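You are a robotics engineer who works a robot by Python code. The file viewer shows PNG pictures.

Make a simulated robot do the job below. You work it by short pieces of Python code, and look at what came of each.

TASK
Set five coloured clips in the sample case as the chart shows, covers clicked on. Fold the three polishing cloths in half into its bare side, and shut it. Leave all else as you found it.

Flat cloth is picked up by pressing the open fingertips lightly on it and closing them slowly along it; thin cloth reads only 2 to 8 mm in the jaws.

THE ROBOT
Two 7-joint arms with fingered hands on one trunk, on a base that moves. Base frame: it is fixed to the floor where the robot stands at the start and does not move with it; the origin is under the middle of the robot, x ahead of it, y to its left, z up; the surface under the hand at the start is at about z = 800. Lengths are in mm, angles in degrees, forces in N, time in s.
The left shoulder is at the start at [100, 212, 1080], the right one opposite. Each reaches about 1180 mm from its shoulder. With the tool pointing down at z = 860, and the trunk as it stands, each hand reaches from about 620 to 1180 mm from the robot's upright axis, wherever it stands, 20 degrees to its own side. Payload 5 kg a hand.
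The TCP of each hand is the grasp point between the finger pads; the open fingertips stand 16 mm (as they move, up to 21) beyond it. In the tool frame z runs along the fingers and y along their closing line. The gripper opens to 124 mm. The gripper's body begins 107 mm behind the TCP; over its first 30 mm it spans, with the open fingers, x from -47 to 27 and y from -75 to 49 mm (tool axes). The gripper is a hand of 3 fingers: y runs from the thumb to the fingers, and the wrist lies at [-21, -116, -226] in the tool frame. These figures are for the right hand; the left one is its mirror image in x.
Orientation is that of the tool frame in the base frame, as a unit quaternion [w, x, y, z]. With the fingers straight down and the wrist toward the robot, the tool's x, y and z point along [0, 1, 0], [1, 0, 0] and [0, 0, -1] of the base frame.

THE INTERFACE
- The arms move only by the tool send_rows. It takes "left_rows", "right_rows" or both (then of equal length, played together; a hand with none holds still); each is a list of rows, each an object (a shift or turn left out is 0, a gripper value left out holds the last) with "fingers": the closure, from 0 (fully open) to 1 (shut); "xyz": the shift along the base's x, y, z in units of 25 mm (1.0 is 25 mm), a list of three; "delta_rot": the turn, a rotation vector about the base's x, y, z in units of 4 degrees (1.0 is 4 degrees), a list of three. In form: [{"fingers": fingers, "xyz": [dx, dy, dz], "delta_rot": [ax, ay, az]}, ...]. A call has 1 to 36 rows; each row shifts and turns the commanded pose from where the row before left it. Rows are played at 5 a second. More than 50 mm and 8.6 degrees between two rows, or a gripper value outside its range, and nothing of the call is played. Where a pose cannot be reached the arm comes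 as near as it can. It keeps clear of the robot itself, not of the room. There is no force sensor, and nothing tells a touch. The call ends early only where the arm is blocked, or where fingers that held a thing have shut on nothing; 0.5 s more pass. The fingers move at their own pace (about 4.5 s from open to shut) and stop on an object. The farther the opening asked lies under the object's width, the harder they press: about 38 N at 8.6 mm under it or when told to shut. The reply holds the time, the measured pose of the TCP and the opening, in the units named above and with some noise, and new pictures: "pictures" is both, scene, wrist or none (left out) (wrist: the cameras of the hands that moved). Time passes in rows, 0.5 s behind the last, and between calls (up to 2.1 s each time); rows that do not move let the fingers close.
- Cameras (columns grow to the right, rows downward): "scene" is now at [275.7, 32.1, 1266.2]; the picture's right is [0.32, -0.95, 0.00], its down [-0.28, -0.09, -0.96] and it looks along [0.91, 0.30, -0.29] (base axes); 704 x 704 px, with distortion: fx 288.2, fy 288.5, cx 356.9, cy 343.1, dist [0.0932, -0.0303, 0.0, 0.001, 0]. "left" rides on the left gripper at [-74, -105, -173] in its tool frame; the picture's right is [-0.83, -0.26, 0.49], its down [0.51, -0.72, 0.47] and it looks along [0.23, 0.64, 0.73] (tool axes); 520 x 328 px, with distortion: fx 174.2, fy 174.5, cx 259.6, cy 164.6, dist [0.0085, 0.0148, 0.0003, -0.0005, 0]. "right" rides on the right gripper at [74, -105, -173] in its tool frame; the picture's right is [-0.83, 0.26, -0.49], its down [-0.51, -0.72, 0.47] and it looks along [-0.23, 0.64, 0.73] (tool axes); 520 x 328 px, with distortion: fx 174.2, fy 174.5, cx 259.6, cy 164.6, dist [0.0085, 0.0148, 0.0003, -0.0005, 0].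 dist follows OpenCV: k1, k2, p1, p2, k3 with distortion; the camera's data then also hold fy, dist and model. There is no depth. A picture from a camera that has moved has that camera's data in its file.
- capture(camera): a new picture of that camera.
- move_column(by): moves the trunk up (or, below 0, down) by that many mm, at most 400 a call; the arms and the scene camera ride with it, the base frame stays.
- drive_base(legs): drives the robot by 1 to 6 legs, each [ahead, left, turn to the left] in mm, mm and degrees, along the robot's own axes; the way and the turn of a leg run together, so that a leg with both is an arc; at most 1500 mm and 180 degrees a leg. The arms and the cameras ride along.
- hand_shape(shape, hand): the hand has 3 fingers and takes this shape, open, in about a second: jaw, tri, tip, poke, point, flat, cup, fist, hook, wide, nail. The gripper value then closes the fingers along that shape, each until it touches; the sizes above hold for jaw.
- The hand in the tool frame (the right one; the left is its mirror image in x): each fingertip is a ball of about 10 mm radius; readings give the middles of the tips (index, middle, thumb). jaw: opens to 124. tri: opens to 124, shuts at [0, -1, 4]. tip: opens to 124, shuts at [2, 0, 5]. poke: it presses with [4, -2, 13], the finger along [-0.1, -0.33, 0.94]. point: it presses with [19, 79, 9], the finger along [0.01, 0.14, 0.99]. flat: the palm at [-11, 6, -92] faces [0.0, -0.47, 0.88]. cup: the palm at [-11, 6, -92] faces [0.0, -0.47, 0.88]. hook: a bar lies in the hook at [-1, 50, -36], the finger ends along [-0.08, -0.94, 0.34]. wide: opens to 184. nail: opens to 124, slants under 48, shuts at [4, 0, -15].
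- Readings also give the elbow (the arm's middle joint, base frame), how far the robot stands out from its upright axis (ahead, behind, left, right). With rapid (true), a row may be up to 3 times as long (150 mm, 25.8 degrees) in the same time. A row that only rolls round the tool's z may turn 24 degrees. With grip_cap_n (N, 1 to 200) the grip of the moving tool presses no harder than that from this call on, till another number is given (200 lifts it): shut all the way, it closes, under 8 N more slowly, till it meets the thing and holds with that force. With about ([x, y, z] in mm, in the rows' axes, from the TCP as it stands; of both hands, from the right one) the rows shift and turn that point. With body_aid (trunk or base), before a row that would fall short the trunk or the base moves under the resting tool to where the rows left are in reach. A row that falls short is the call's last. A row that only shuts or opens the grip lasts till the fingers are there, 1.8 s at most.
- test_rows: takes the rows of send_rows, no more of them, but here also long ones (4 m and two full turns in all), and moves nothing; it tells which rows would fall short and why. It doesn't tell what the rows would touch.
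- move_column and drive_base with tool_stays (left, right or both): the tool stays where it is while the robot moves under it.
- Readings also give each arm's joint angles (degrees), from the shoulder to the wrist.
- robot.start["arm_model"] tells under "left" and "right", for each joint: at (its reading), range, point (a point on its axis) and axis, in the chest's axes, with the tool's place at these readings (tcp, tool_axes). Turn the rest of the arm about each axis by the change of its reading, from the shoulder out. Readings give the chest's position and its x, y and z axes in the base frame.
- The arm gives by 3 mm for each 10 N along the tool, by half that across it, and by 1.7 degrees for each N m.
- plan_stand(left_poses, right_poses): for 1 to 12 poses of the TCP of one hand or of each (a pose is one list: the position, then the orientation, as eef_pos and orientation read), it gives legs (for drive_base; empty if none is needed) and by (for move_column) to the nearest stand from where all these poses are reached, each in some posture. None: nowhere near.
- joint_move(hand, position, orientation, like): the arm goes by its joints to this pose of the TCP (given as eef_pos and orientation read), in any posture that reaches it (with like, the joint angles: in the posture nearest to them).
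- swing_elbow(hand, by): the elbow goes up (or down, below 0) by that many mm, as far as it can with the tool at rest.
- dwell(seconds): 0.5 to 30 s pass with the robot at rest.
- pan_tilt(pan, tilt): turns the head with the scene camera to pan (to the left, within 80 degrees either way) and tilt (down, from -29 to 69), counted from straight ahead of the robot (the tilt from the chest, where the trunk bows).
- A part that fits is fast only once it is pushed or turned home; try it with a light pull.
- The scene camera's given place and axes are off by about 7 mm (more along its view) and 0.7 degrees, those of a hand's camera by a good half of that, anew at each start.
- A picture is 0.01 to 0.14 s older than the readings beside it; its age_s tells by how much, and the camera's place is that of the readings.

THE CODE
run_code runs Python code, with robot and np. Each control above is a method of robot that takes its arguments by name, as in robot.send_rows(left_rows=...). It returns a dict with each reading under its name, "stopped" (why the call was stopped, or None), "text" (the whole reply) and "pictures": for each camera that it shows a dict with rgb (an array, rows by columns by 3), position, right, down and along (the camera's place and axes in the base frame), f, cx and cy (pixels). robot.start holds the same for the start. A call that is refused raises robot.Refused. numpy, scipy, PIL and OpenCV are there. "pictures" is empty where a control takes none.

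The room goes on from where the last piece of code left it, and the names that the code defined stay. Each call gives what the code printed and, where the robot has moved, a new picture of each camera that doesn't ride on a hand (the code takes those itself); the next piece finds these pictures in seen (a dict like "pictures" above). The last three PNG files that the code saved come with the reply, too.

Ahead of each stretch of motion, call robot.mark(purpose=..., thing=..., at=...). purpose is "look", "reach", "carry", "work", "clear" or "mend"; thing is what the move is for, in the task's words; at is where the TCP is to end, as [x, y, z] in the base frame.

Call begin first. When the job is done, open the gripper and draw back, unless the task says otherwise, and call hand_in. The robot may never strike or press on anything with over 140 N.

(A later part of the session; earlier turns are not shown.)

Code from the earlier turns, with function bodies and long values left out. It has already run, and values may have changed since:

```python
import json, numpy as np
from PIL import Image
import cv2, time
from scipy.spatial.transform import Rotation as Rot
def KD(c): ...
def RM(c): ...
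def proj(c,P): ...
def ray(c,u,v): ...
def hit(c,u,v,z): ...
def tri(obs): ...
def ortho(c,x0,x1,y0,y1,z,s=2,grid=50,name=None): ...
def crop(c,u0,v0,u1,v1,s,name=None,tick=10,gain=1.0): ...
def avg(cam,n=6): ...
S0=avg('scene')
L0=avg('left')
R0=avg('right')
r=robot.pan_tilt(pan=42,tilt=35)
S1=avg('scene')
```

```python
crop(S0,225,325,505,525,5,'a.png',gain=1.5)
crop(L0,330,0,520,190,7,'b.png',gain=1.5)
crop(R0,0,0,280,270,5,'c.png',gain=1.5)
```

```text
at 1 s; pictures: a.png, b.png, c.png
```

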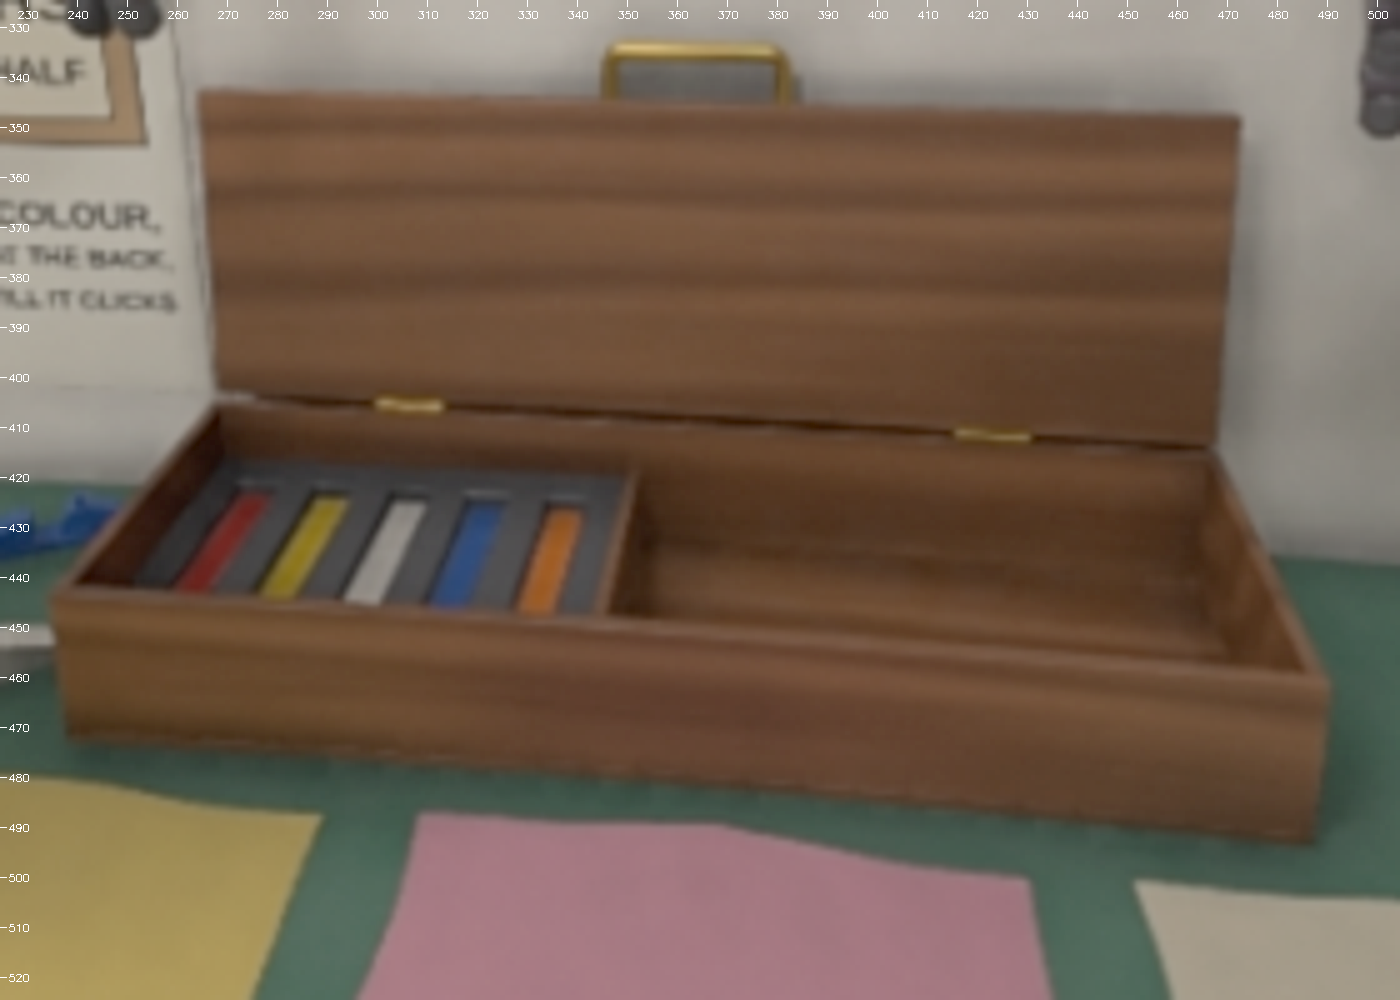

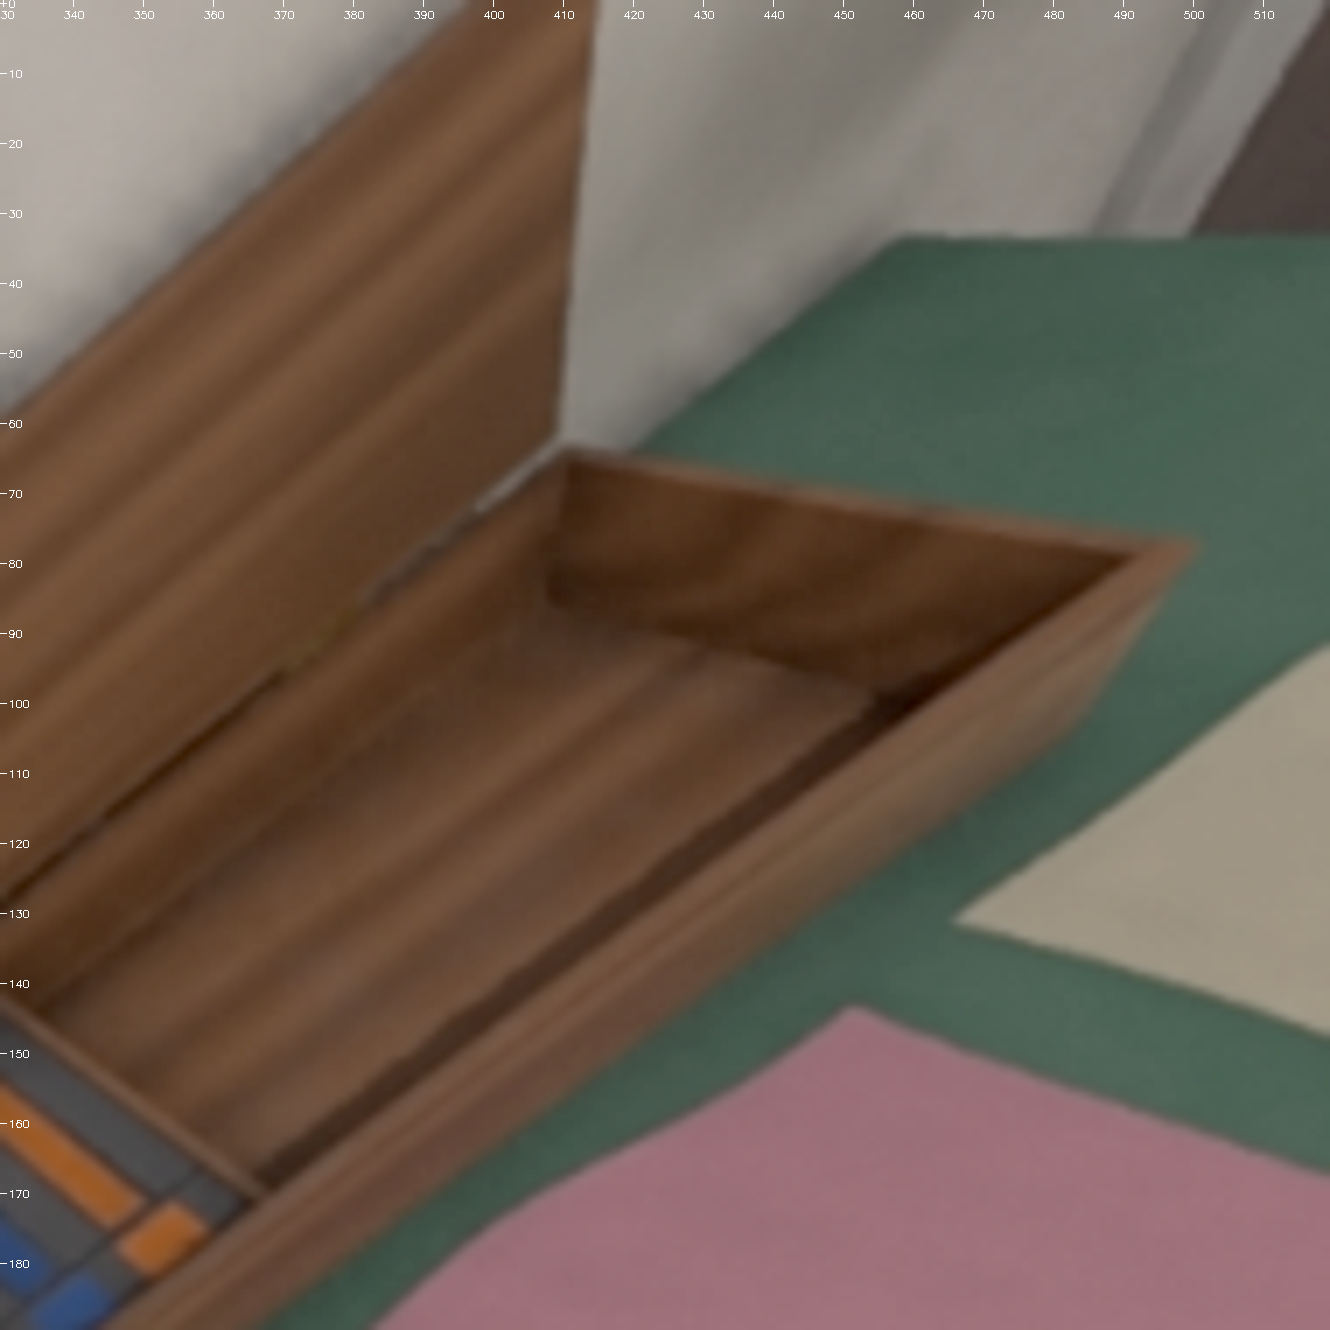

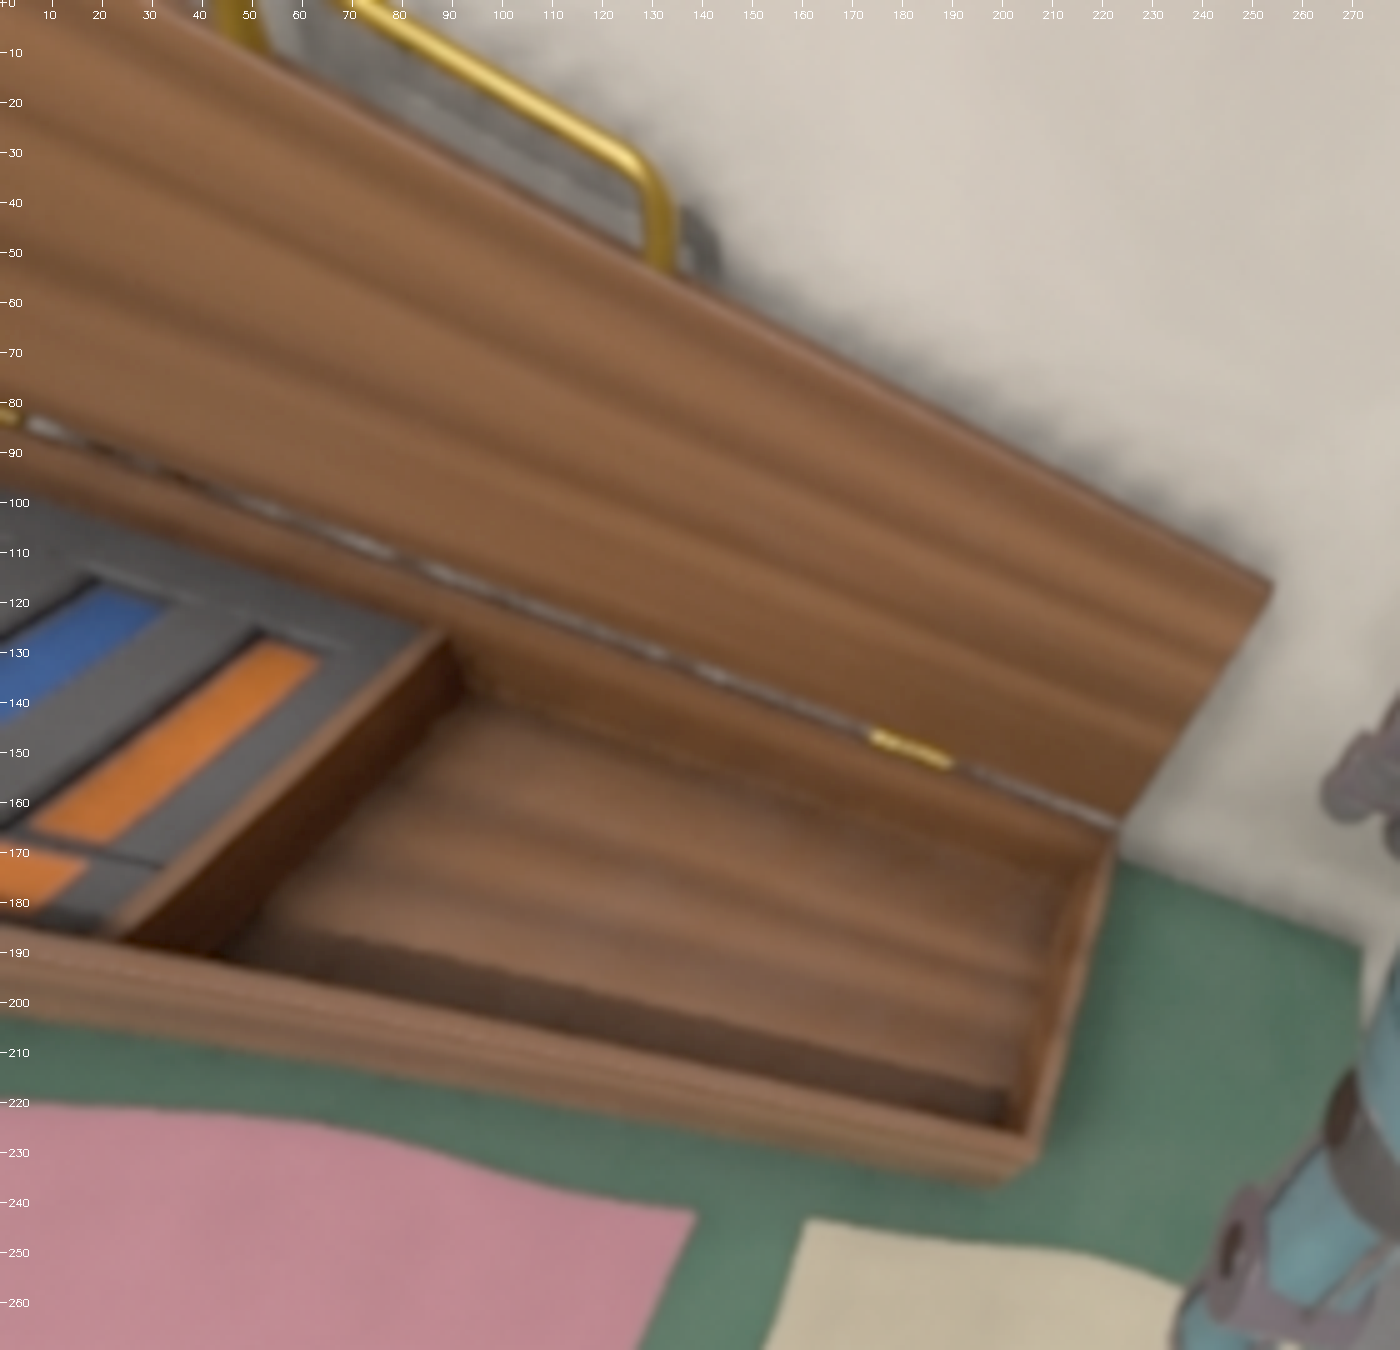

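```python
def zp(c,u0,v0,s): return lambda a,b:(c,u0+a/s-.5,v0+b/s-.5)
A=zp(S0,225,325,5);B=zp(L0,330,0,7);C=zp(R0,0,0,5);D=zp(L0,190,120,6);E=zp(S1,180,280,7)
pts={
'FRtop':[A(1331,684),B(1203,541),C(1042,1160)],
'FRbot':[A(1316,843),B(1075,735),C(1000,1188)],
'BRtop':[A(1216,447),B(570,445),C(1120,830)],
'lidR':[A(1241,117),C(1275,583)],
'pinkFR':[A(1029,879),B(853,1005),C(697,1213)],
'creamFL':[A(1133,880),B(951,920),C(806,1219)],
'FLtop':[A(49,597),D(628,668),E(1273,292)],
'FLbot':[A(68,738),D(678,701),E(1275,460)],
'BLtop':[A(216,401),D(447,390)],
'hingeL':[A(410,405),D(606,250)],
'hingeR':[A(993,436),C(911,749)],
'yelFR':[A(322,815),D(964,586)],
'pinkFL':[A(417,813),D(1033,520)],
'orBR':[A(583,511),D(827,198),C(322,658)],
'orBL':[A(551,508),D(798,216),C(265,641)],
'orFR':[D(963,310),C(103,843)],
'orFL':[D(933,332),C(28,826)],
'divB':[A(634,472),D(832,132),C(440,630)],
'floorBR':[B(548,603),C(1055,880)],
'handleR':[A(785,50),C(640,165)],
'holeW':[D(521,692),E(1192,331)],
'holeO':[D(131,746),E(928,97)],
}
P={}
for k,o in pts.items():
    p,e=tri(o);P[k]=p;print(k,p,e)
d=P['FLtop']-P['FRtop'];print(np.linalg.norm(d),np.degrees(np.arctan2(-d[0],d[1])))
```

```text
FRtop [825.8 -63.6 870.9] [[1.0, 1.4], [1.7, -1.5], [-1.3, -1.2]]
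FRbot [826.3 -64.5 794.6] [[0.3, 1.7], [1.0, -1.6], [-0.9, -0.6]]
BRtop [993.2 -26.1 872.9] [[0.2, 1.3], [0.6, -1.5], [-0.8, -0.6]]
lidR [1021.7  -22.1 1043.7] [[0.4, 0.0], [-0.4, -0.3]]
pinkFR [771.7  43.9 793.4] [[0.0, 0.6], [0.8, -0.3], [-0.2, -0.8]]
creamFL [784.3   5.2 793.6] [[-0.0, 0.9], [1.0, -0.6], [-0.3, -0.8]]
FLtop [716.4 465.5 867.5] [[-1.0, -0.5], [0.0, -0.1], [0.6, 0.6]]
FLbot [718.  466.9 792.8] [[-1.2, -0.5], [0.3, -0.8], [0.1, 0.7]]
BLtop [887.1 501.5 864. ] [[-0.7, 0.3], [0.2, -0.6]]
hingeL [911.5 393.  866.9] [[-0.4, 0.3], [0.1, -0.4]]
hingeR [971.9  81.5 872.9] [[0.4, 0.2], [-0.3, -0.3]]
yelFR [711.7 330.6 792.4] [[-0.4, 0.2], [0.1, -0.3]]
pinkFL [723.8 291.9 793.7] [[-0.2, 0.1], [0.0, -0.2]]
orBR [897.3 284.9 830.5] [[-0.3, 0.5], [-0.1, -0.6], [-0.4, 0.1]]
orBL [894.8 301.6 830.6] [[-0.1, 0.4], [0.2, -0.2], [-0.4, -0.5]]
orFR [807.4 267.3 828.5] [[0.0, 0.0], [0.0, -0.1]]
orFL [804.7 283.3 828.2] [[0.1, 0.1], [0.1, -0.1]]
divB [926.  265.3 840.3] [[0.1, 0.6], [-0.4, -0.8], [-1.0, 0.3]]
floorBR [981.8 -15.1 807.3] [[-0.7, -0.5], [-0.2, 0.8]]
handleR [ 972.1  198.8 1072.6] [[-0.1, -0.1], [0.2, 0.4]]
holeW [745.2 535.2 811. ] [[0.0, -0.0], [-0.0, -0.0]]
holeO [814.8 775.8 811.6] [[0.2, -0.3], [-0.3, -0.1]]
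540.3024430816504 11.682207337321818
at 1 s; pictures: none, as the robot has not moved
```

```python
TH=11.6; O=np.array([716.5,465.5,0.])
def Rz(a):
    a=np.radians(a);return np.array([[np.cos(a),-np.sin(a),0],[np.sin(a),np.cos(a),0],[0,0,1]])
def T2B(p): return np.array(p,float)@Rz(TH).T+O
def B2T(p): return (np.array(p,float)-O)@Rz(TH)
def camT(c):
    d=dict(c);d['position']=B2T(c['position'])
    for k in('right','down','along'): d[k]=np.array(c[k])@Rz(TH)
    return d
for k,p in P.items(): print(k,B2T(p).round(1))
im=ortho(camT(L0),-20,200,-250,20,829,s=5,grid=20);Image.fromarray((255*(im/255)**.7).astype(np.uint8)).save('a.png')
im=ortho(camT(S1),-330,230,-20,470,793,s=2.4,grid=50);Image.fromarray((255*(im/255)**.7).astype(np.uint8)).save('b.png')
im=ortho(camT(L0),-170,200,-20,400,805,s=3.4,grid=50);Image.fromarray((255*(im/255)**.7).astype(np.uint8)).save('c.png')
```

```text
FRtop [ 7.000e-01 -5.403e+02  8.709e+02]
FRbot [   1.  -541.3  794.6]
BRtop [ 172.2 -537.2  872.9]
lidR [ 200.9 -539.  1043.7]
pinkFR [ -30.7 -424.1  793.4]
creamFL [ -26.1 -464.5  793.6]
FLtop [-1.000e-01  0.000e+00  8.675e+02]
FLbot [  1.8   1.1 792.8]
BLtop [174.4   1.  864. ]
hingeL [ 176.4 -110.2  866.9]
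hingeR [ 173.  -427.5  872.9]
yelFR [ -31.8 -131.2  792.4]
pinkFL [ -27.8 -171.5  793.7]
orBR [ 140.8 -213.3  830.5]
orBL [ 141.7 -196.4  830.6]
orFR [  49.2 -212.4  828.5]
orFL [  49.8 -196.2  828.2]
divB [ 165.  -238.2  840.3]
floorBR [ 163.2 -524.1  807.3]
handleR [ 196.8 -312.6 1072.6]
holeW [ 42.1  62.5 811. ]
holeO [158.7 284.2 811.6]
at 1 s; pictures: a.png, b.png, c.png
```

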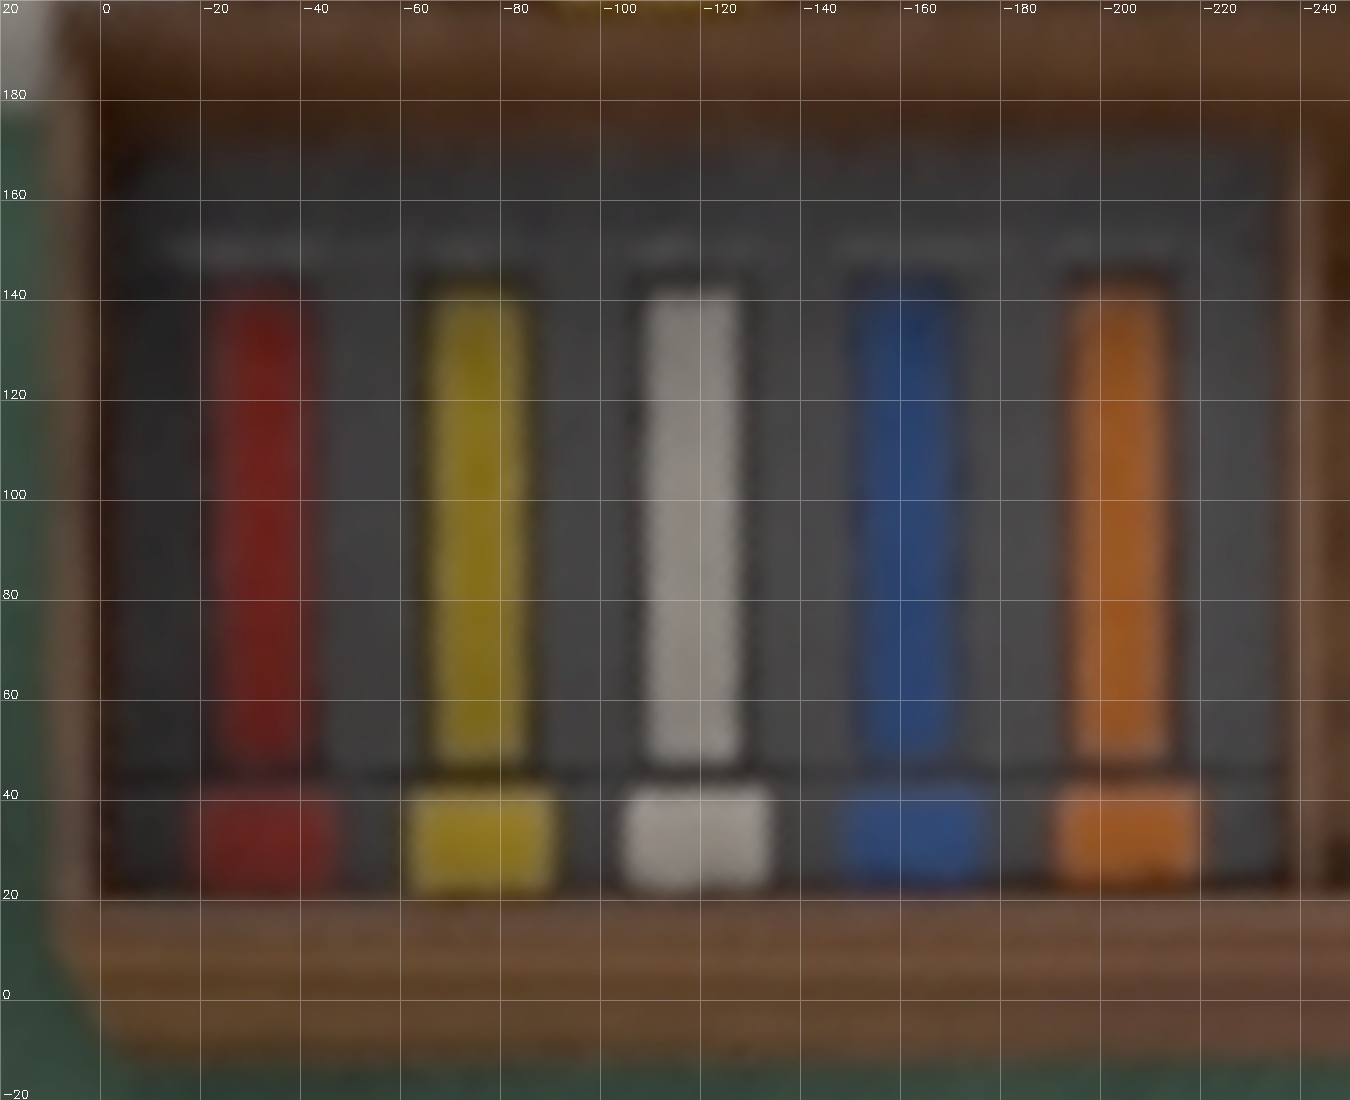

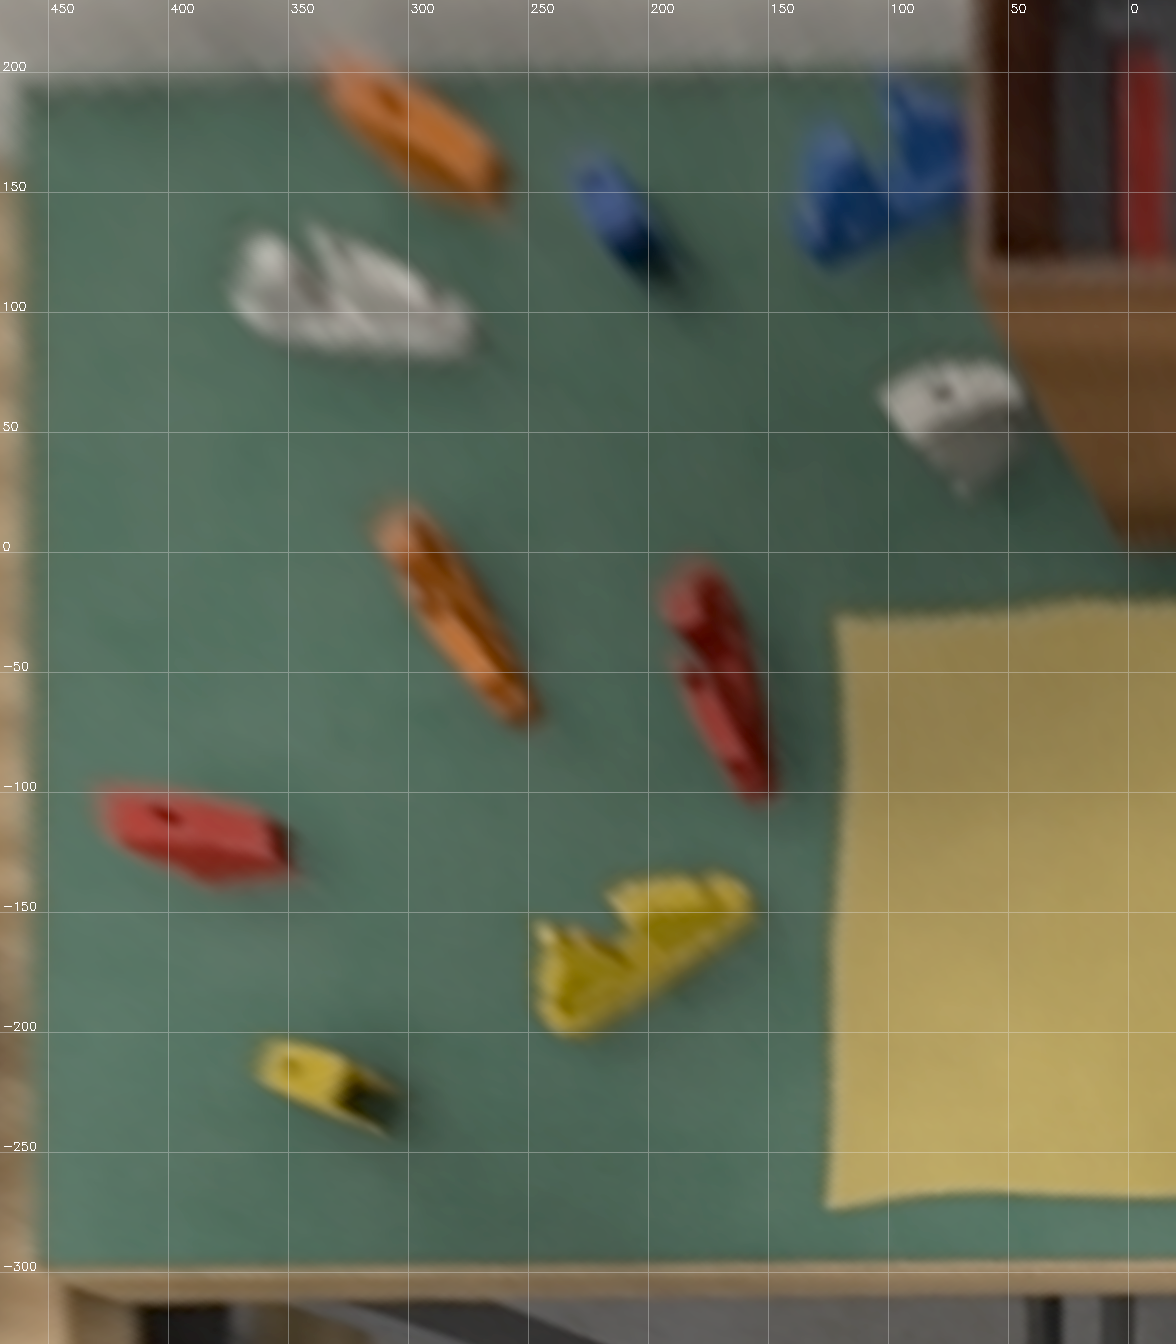

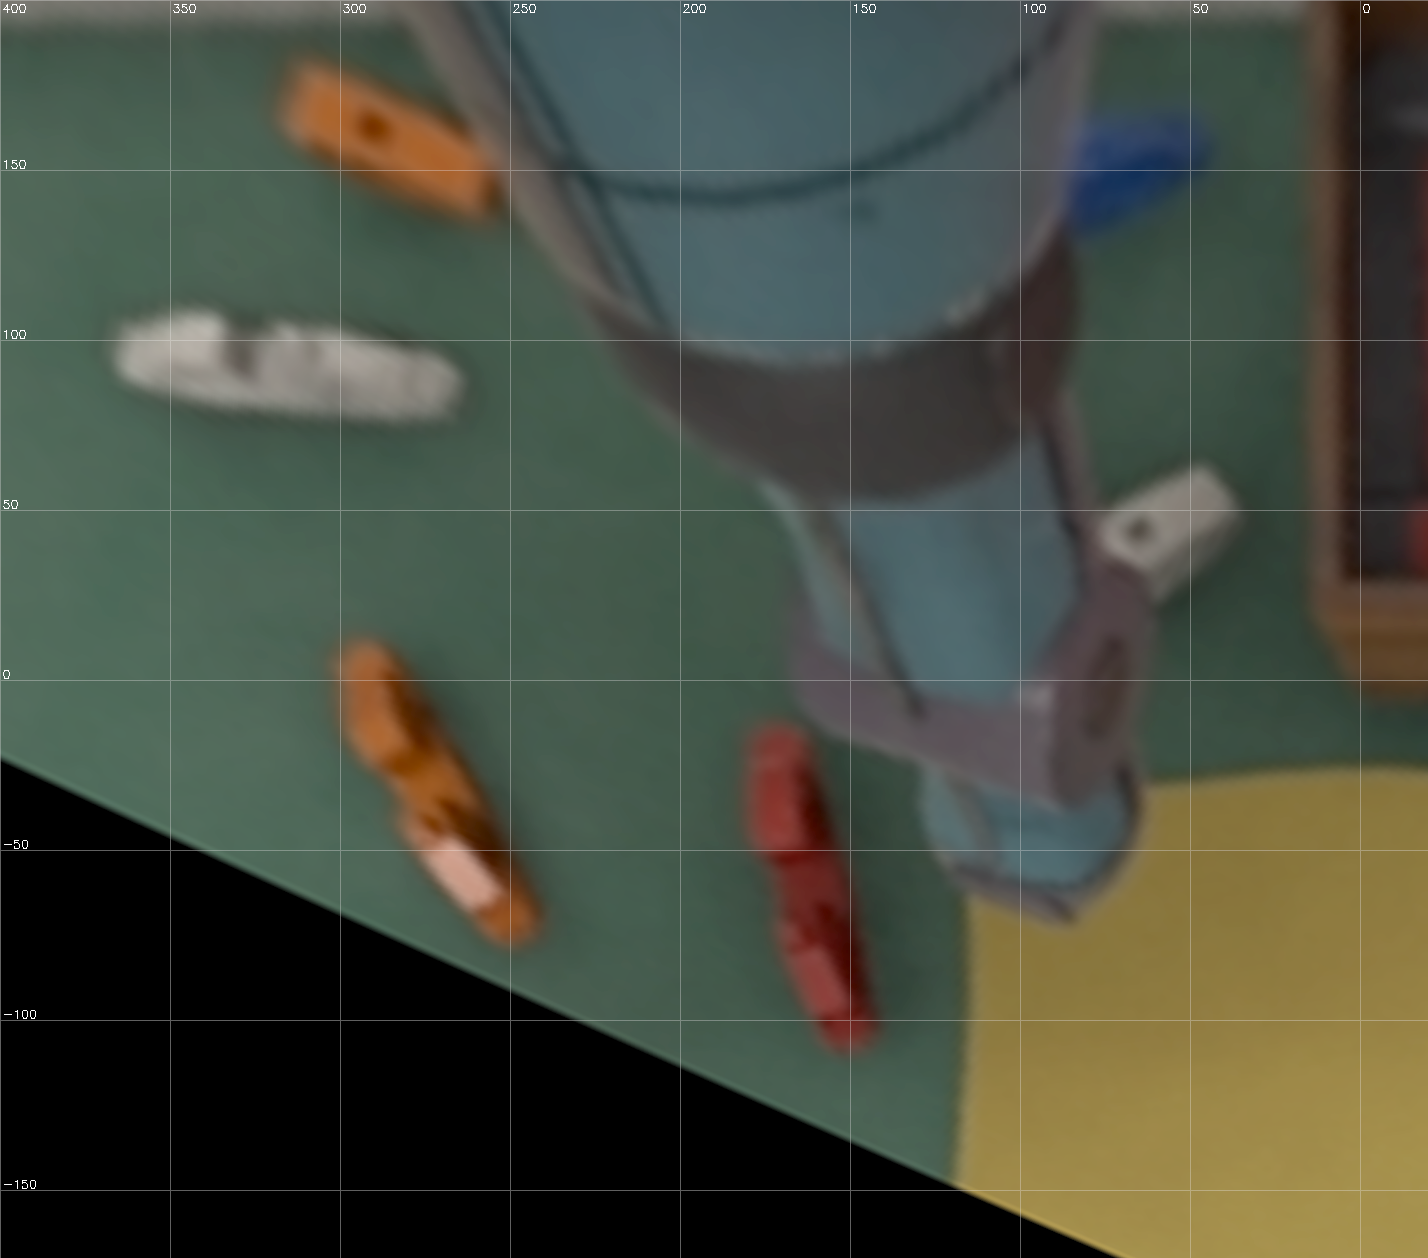

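```python
from scipy.optimize import least_squares
AM=robot.start['arm_model']
def rodr(a,t):
    K=np.array([[0,-a[2],a[1]],[a[2],0,-a[0]],[-a[1],a[0],0]]);return np.eye(3)+np.sin(t)*K+(1-np.cos(t))*K@K
ARM={}
for h in('left','right'):
    m=AM[h];ax=np.array(m['axis']);ax/=np.linalg.norm(ax,axis=1)[:,None]
    R=np.array(m['tool_axes']).T;u,s,vt=np.linalg.svd(R)
    ARM[h]=dict(at=np.array(m['at']),ax=ax,pt=np.array(m['point']),tcp=np.array(m['tcp']),R=u@vt,rg=np.array(m['range']))
def fk(h,q,full=False):
    m=ARM[h];R=np.eye(3);t=np.zeros(3);pts=[];axs=[]
    for i in range(7):
        pts.append(R@m['pt'][i]+t);axs.append(R@m['ax'][i])
        Ri=rodr(m['ax'][i],np.radians(q[i]-m['at'][i]));t=R@(m['pt'][i]-Ri@m['pt'][i])+t;R=R@Ri
    if full: return R@m['tcp']+t,R@m['R'],np.array(pts),np.array(axs)
    return R@m['tcp']+t,R@m['R']
CH0=(np.array([84.5,0,1092.]),np.array(robot.start['chest axes']).T)
def chest(stand,ch=None):
    ch=ch or CH0
    x,y,a=stand;return Rz(a)@ch[0]+[x,y,0],Rz(a)@ch[1]
def Rdown(psi,tilt=0,lean=0):
    # psi: heading of tool y; tilt: about tool x ; lean: about tool y
    R=Rz(psi)@np.array([[0,1,0],[1,0,0],[0,0,-1.]])
    return R@rodr([1,0,0],np.radians(tilt))@rodr([0,1,0],np.radians(lean))
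def ik(h,p,R,stand,q0,ch=None,it=60,mg=4):
    cp,cR=chest(stand,ch);pc=cR.T@(np.array(p)-cp);Rc=cR.T@R;q=np.array(q0,float);rg=ARM[h]['rg'];mid=rg.mean(1);hw=(rg[:,1]-rg[:,0])/2
    for k in range(it):
        t,Rt,pts,axs=fk(h,q,True)
        e=np.r_[(pc-t)/300,Rot.from_matrix(Rc@Rt.T).as_rotvec()]
        J=np.vstack([np.cross(axs,t-pts).T/300,axs.T])
        n=(q-mid)/hw;W=np.diag(1/(1+30*n**8));Ji=W@J.T@np.linalg.inv(J@W@J.T+1e-4*np.eye(6))
        dq=Ji@e+(np.eye(7)-Ji@J)@(-0.15*n**5*(k<it-8))
        dq*=min(1,0.35/np.abs(dq).max());q=np.clip(q+np.degrees(dq),rg[:,0]+mg,rg[:,1]-mg)
    t,Rt,pts,axs=fk(h,q,True)
    err=np.linalg.norm(pc-t)+5*np.degrees(np.linalg.norm(Rot.from_matrix(Rc@Rt.T).as_rotvec()))
    return q,err,pts@cR.T+cp
print('robot in case axes',B2T([0,0,0]))
for h in('right',):
  for rel in[(700,-200),(850,-200),(1000,-200),(700,100),(850,100),(1000,100),(850,-500),(700,-500)]:
    out=[]
    for sg in(1,-1):
        q=ARM[h]['at'];last=None
        for psi in range(0,sg*260,sg*10):
            q,e,pts=ik(h,[rel[0],rel[1],815],Rdown(psi),(0,0,0),q,it=25 if psi else 80)
            if e>3: break
            last=(psi,q.round().tolist(),pts[3].round().tolist())
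        out.append(last)
    print(rel,out)
im=ortho(camT(S1),-1300,300,-500,1200,0,s=.6,grid=100,name='a.png')
im=ortho(camT(S1),-1300,300,-500,1200,770,s=.6,grid=100,name='b.png')
```

```text
robot in case axes [-795.46743863 -311.91994819    0.        ]
(700, -200) [(220, [142.0, 32.0, -117.0, 93.0, 113.0, -107.0, -164.0], [512.0, -439.0, 1177.0]), (-100, [149.0, 31.0, -125.0, 106.0, 95.0, -100.0, 167.0], [501.0, -433.0, 1225.0])]
(850, -200) [(190, [135.0, 18.0, -119.0, 51.0, 125.0, -111.0, -162.0], [563.0, -329.0, 1135.0]), (-130, [144.0, 15.0, -132.0, 64.0, 115.0, -103.0, 166.0], [555.0, -313.0, 1197.0])]
(1000, -200) [(80, [117.0, 19.0, -62.0, 30.0, 99.0, -83.0, -74.0], [559.0, -341.0, 1022.0]), (-100, [130.0, 4.0, -115.0, 29.0, 82.0, -101.0, 121.0], [580.0, -216.0, 1093.0])]
(700, 100) [(240, [137.0, 0.0, -111.0, 77.0, 114.0, -109.0, -168.0], [573.0, -182.0, 1159.0]), (-100, [156.0, -10.0, -134.0, 83.0, 125.0, -89.0, 168.0], [521.0, -105.0, 1286.0])]
(850, 100) [(160, [126.0, -7.0, -102.0, 24.0, 130.0, -108.0, -125.0], [571.0, -117.0, 1072.0]), (-120, [136.0, -15.0, -129.0, 37.0, 119.0, -110.0, 162.0], [553.0, -62.0, 1134.0])]
(1000, 100) [(80, [121.0, -6.0, -63.0, 14.0, 95.0, -74.0, -66.0], [572.0, -129.0, 1050.0]), (-60, [125.0, -15.0, -94.0, 22.0, 56.0, -92.0, 98.0], [552.0, -51.0, 1062.0])]
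(850, -500) [(120, [127.0, 38.0, -104.0, 29.0, 131.0, -108.0, -127.0], [499.0, -479.0, 1078.0]), (-160, [138.0, 31.0, -131.0, 43.0, 113.0, -110.0, 163.0], [520.0, -437.0, 1140.0])]
(700, -500) [(190, [143.0, 54.0, -121.0, 80.0, 110.0, -111.0, -168.0], [399.0, -581.0, 1148.0]), (-130, [148.0, 56.0, -126.0, 93.0, 90.0, -107.0, 162.0], [381.0, -590.0, 1170.0])]
at 1 s; pictures: a.png, b.png
```

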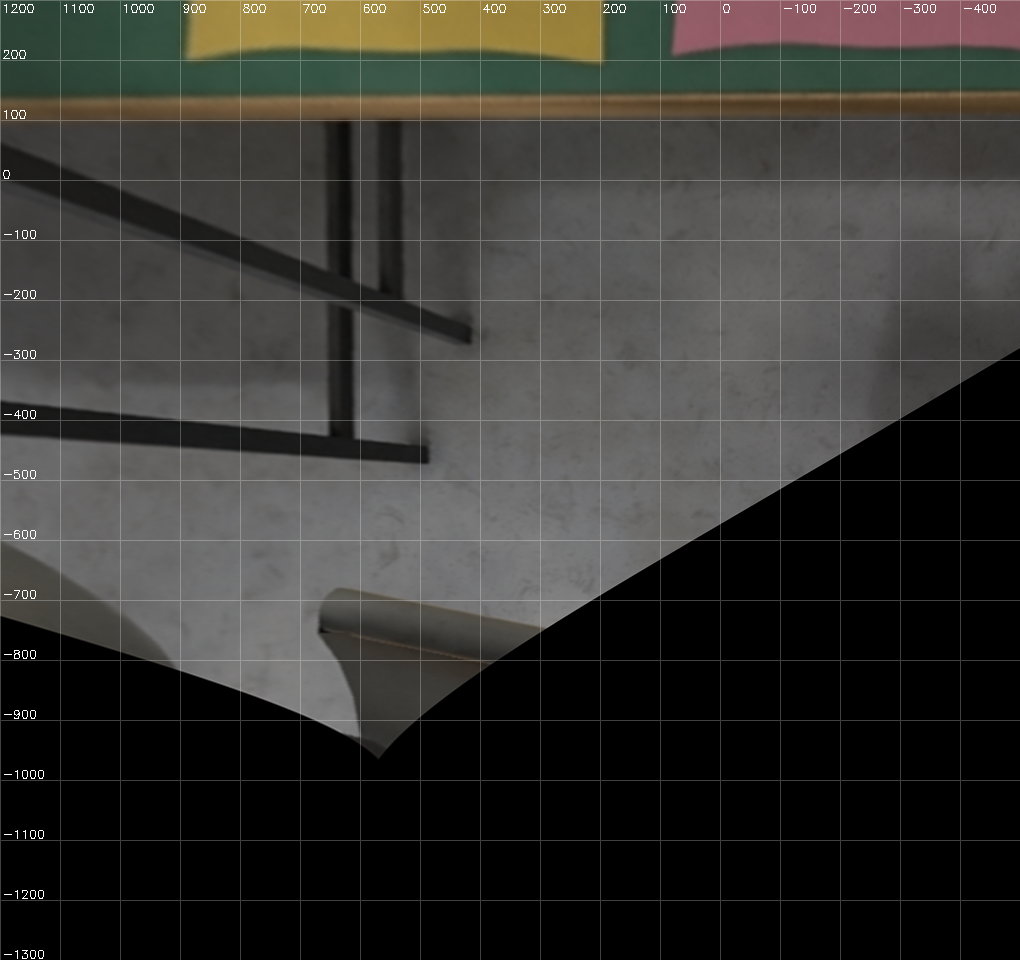

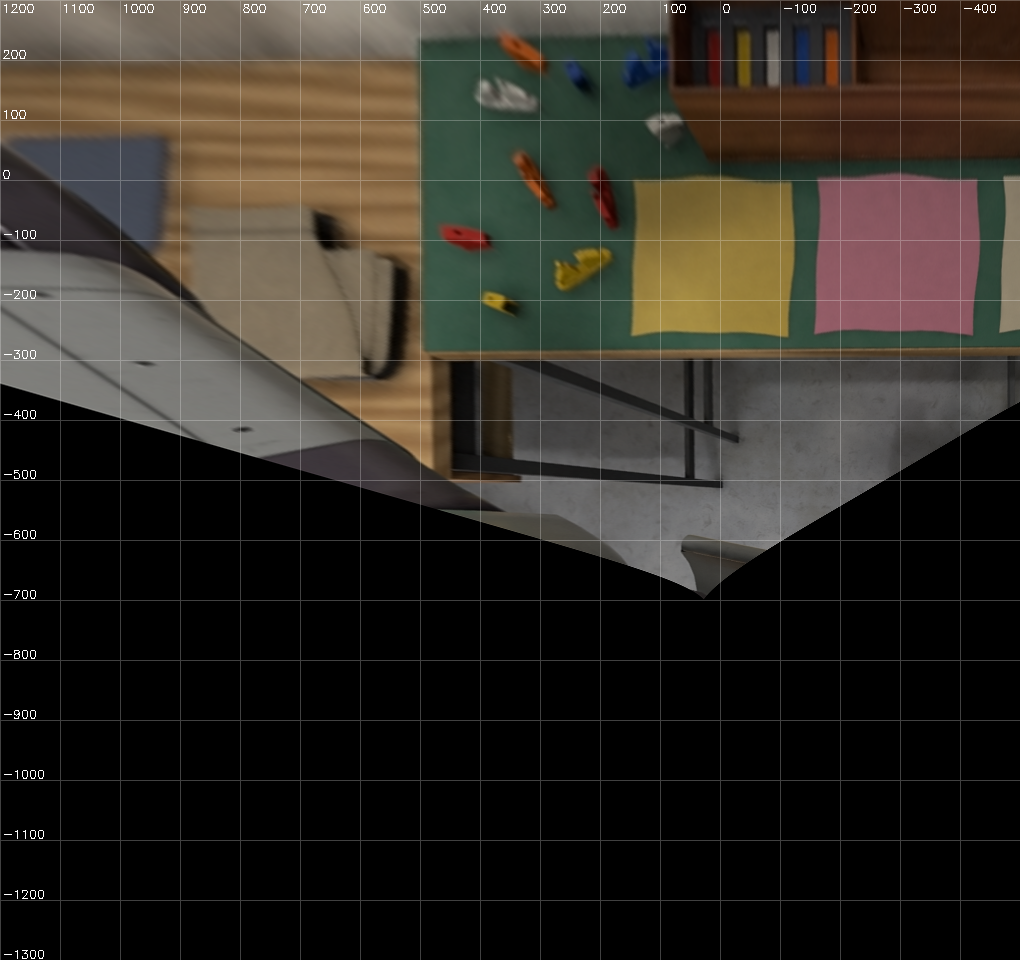

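```python
def q2R(q): return Rot.from_quat([q[1],q[2],q[3],q[0]]).as_matrix()
def R2q(R): q=Rot.from_matrix(R).as_quat(); return [q[3],q[0],q[1],q[2]]
def camF(c,R,o):
    d=dict(c);d['position']=(np.array(c['position'])-o)@R
    for k in('right','down','along'): d[k]=np.array(c[k])@R
    return d
def gam(im,g=.7): return (255*(im/255)**g).astype(np.uint8)
st=robot.start
Rl=q2R(st['left_orientation']);pl=np.array(st['left_eef_pos'])
# plane frame: X=-tool z, Y=-tool y, Z=normal
F=np.stack([-Rl[:,2],-Rl[:,1],np.cross(Rl[:,2],Rl[:,1])],1)
a=ortho(camF(S1,F,pl),-30,230,-130,160,0,s=3,grid=20)
b=ortho(camF(S0,F,pl),-30,230,-130,160,0,s=3,grid=20)
Image.fromarray(gam(np.hstack([a,b]))).save('a.png')
crop(L0,90,100,270,300,6,'b.png',gain=1.2)
crop(S0,80,275,270,410,7,'c.png')
```

```text
at 1 s; pictures: a.png, b.png, c.png
```

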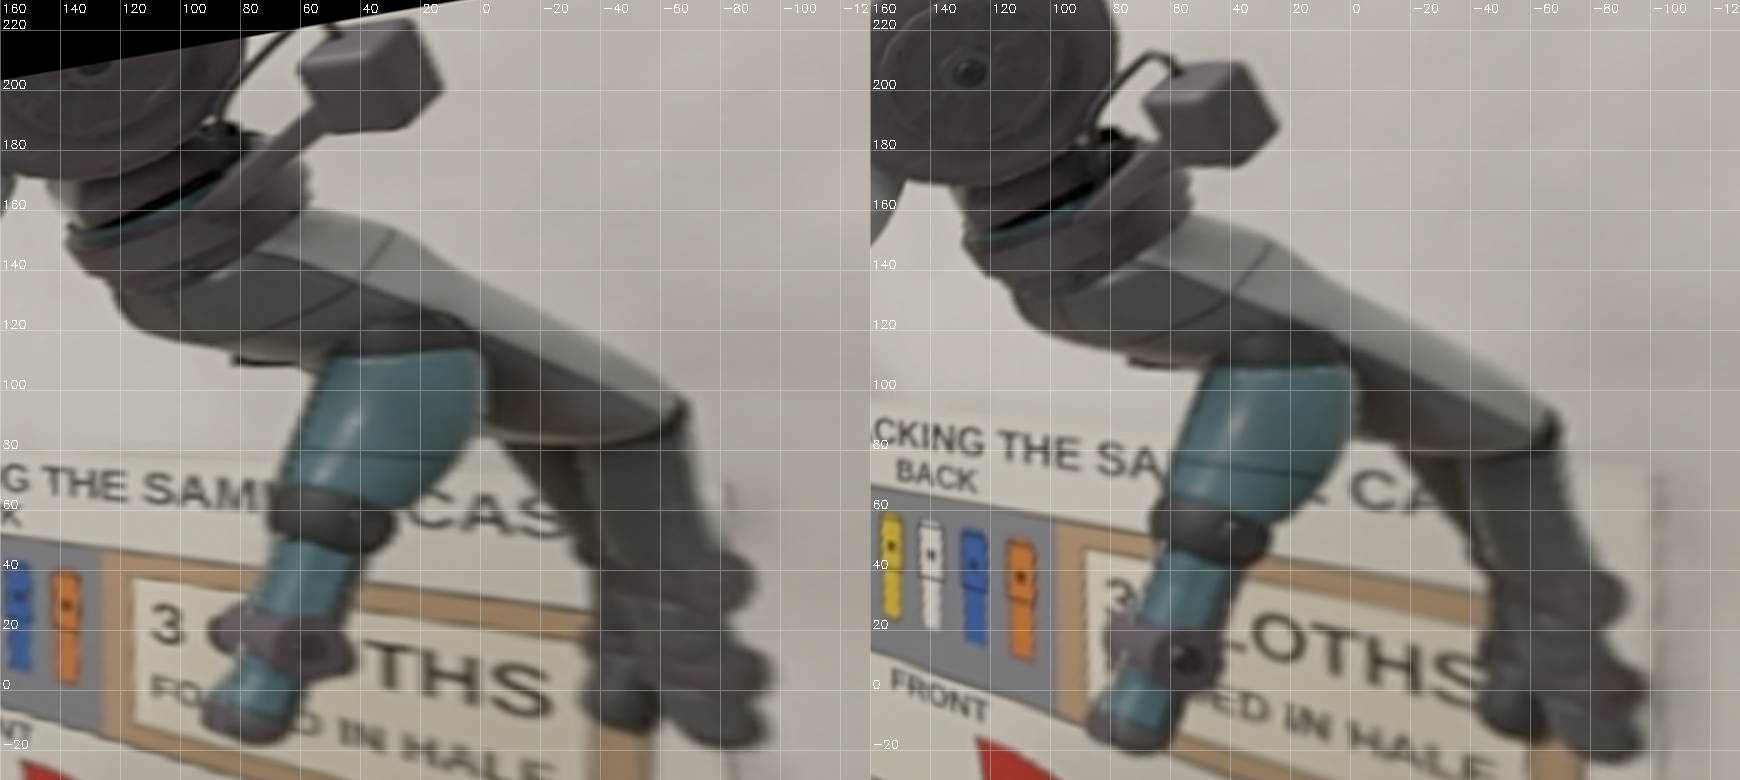

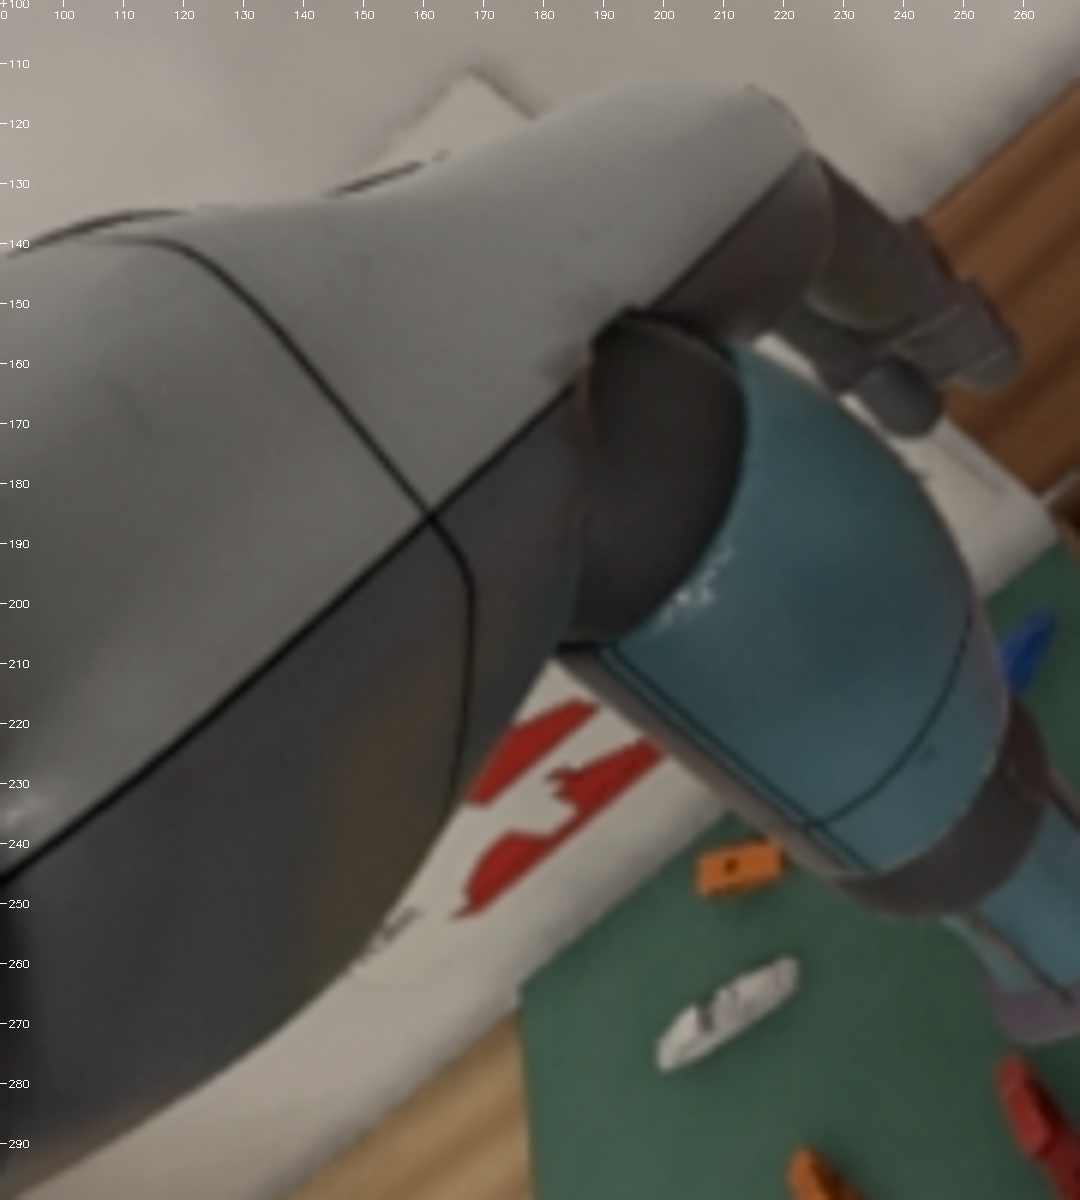

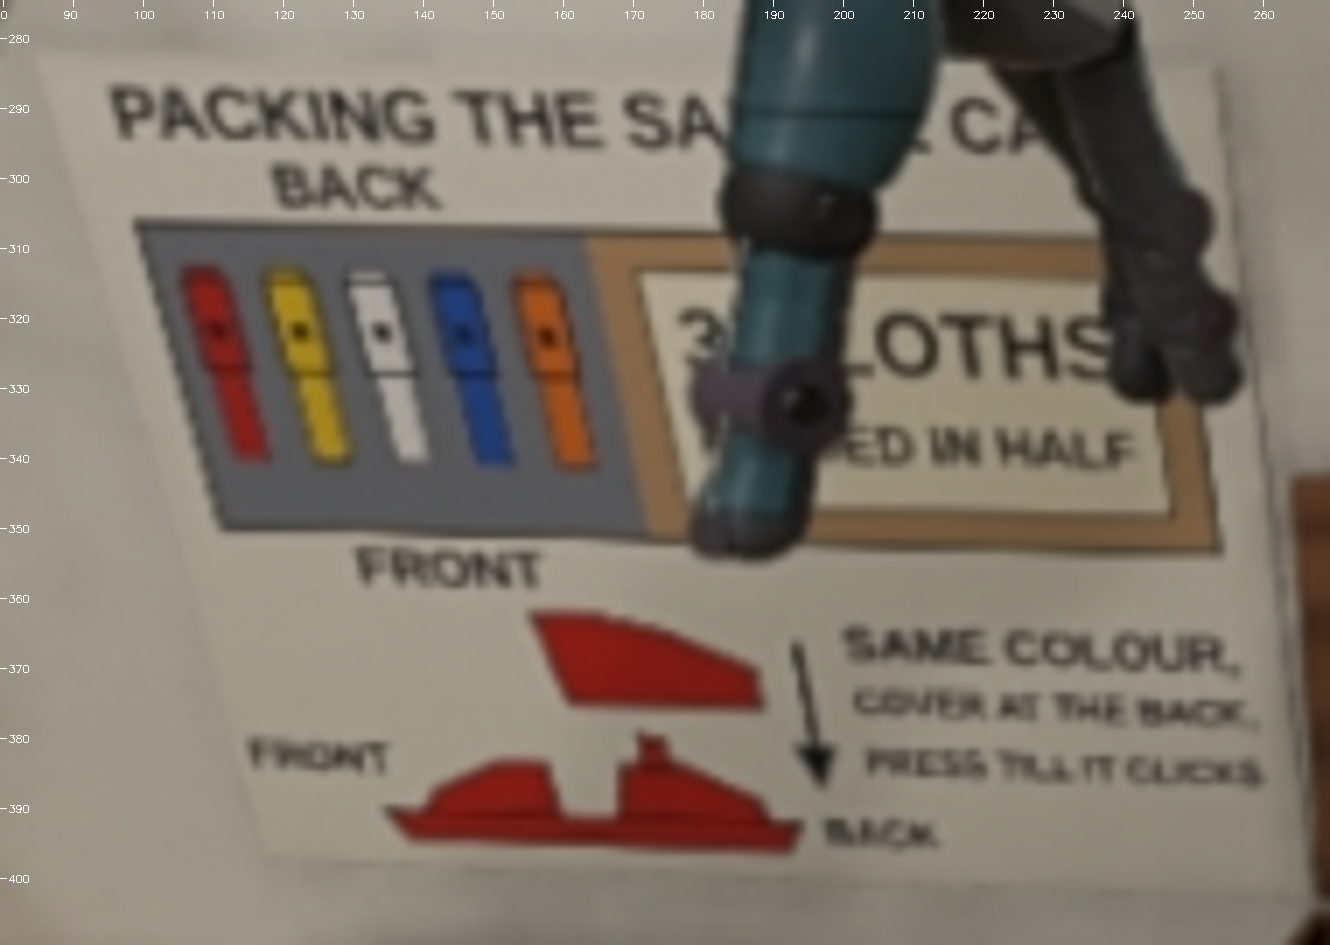

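```python
G=zp(S0,80,275,7);H_=zp(L0,90,100,6);Eb=zp(S1,245,145,8)
for k,o in {'tip':[G(385,808),H_(452,917),Eb(338,938)],'TR':[G(1218,62),H_(470,68),Eb(1232,88)],'covTL':[G(529,611),H_(465,803),Eb(462,750)],'tabBL':[H_(520,988),E(705,30)]}.items():
    p,e=tri(o);print(k,B2T(p).round(1),e)
F=np.array([[0,0,-1],[0,1,0],[1,0,0.]])  # columns: X=up, Y=left, Z=-u
a=ortho(camF(camT(S0),F,np.array([200,0,0])),860,1010,120,400,0,s=5,grid=10)
b=ortho(camF(camT(S1),F,np.array([200,0,0])),860,1010,120,400,0,s=5,grid=10)
Image.fromarray(gam(np.vstack([a,b]))).save('a.png')
a=ortho(camF(camT(S0),F,np.array([200,0,0])),1010,1160,220,450,0,s=5,grid=10,name='b.png')
```

```text
tip [212.9 427.5 873.9] [[-1.9, -0.8], [0.8, -0.7], [0.4, 0.6]]
TR [ 208.5   21.9 1195. ] [[-0.6, -0.3], [-0.2, 1.5], [1.8, -0.3]]
covTL [166.7 297.2 983.4] [[-0.2, -0.0], [-1.9, 2.0], [2.3, 0.8]]
tabBL [203.6 474.  787.5] [[0.7, -0.8], [-0.8, -0.4]]
at 1 s; pictures: a.png, b.png
```

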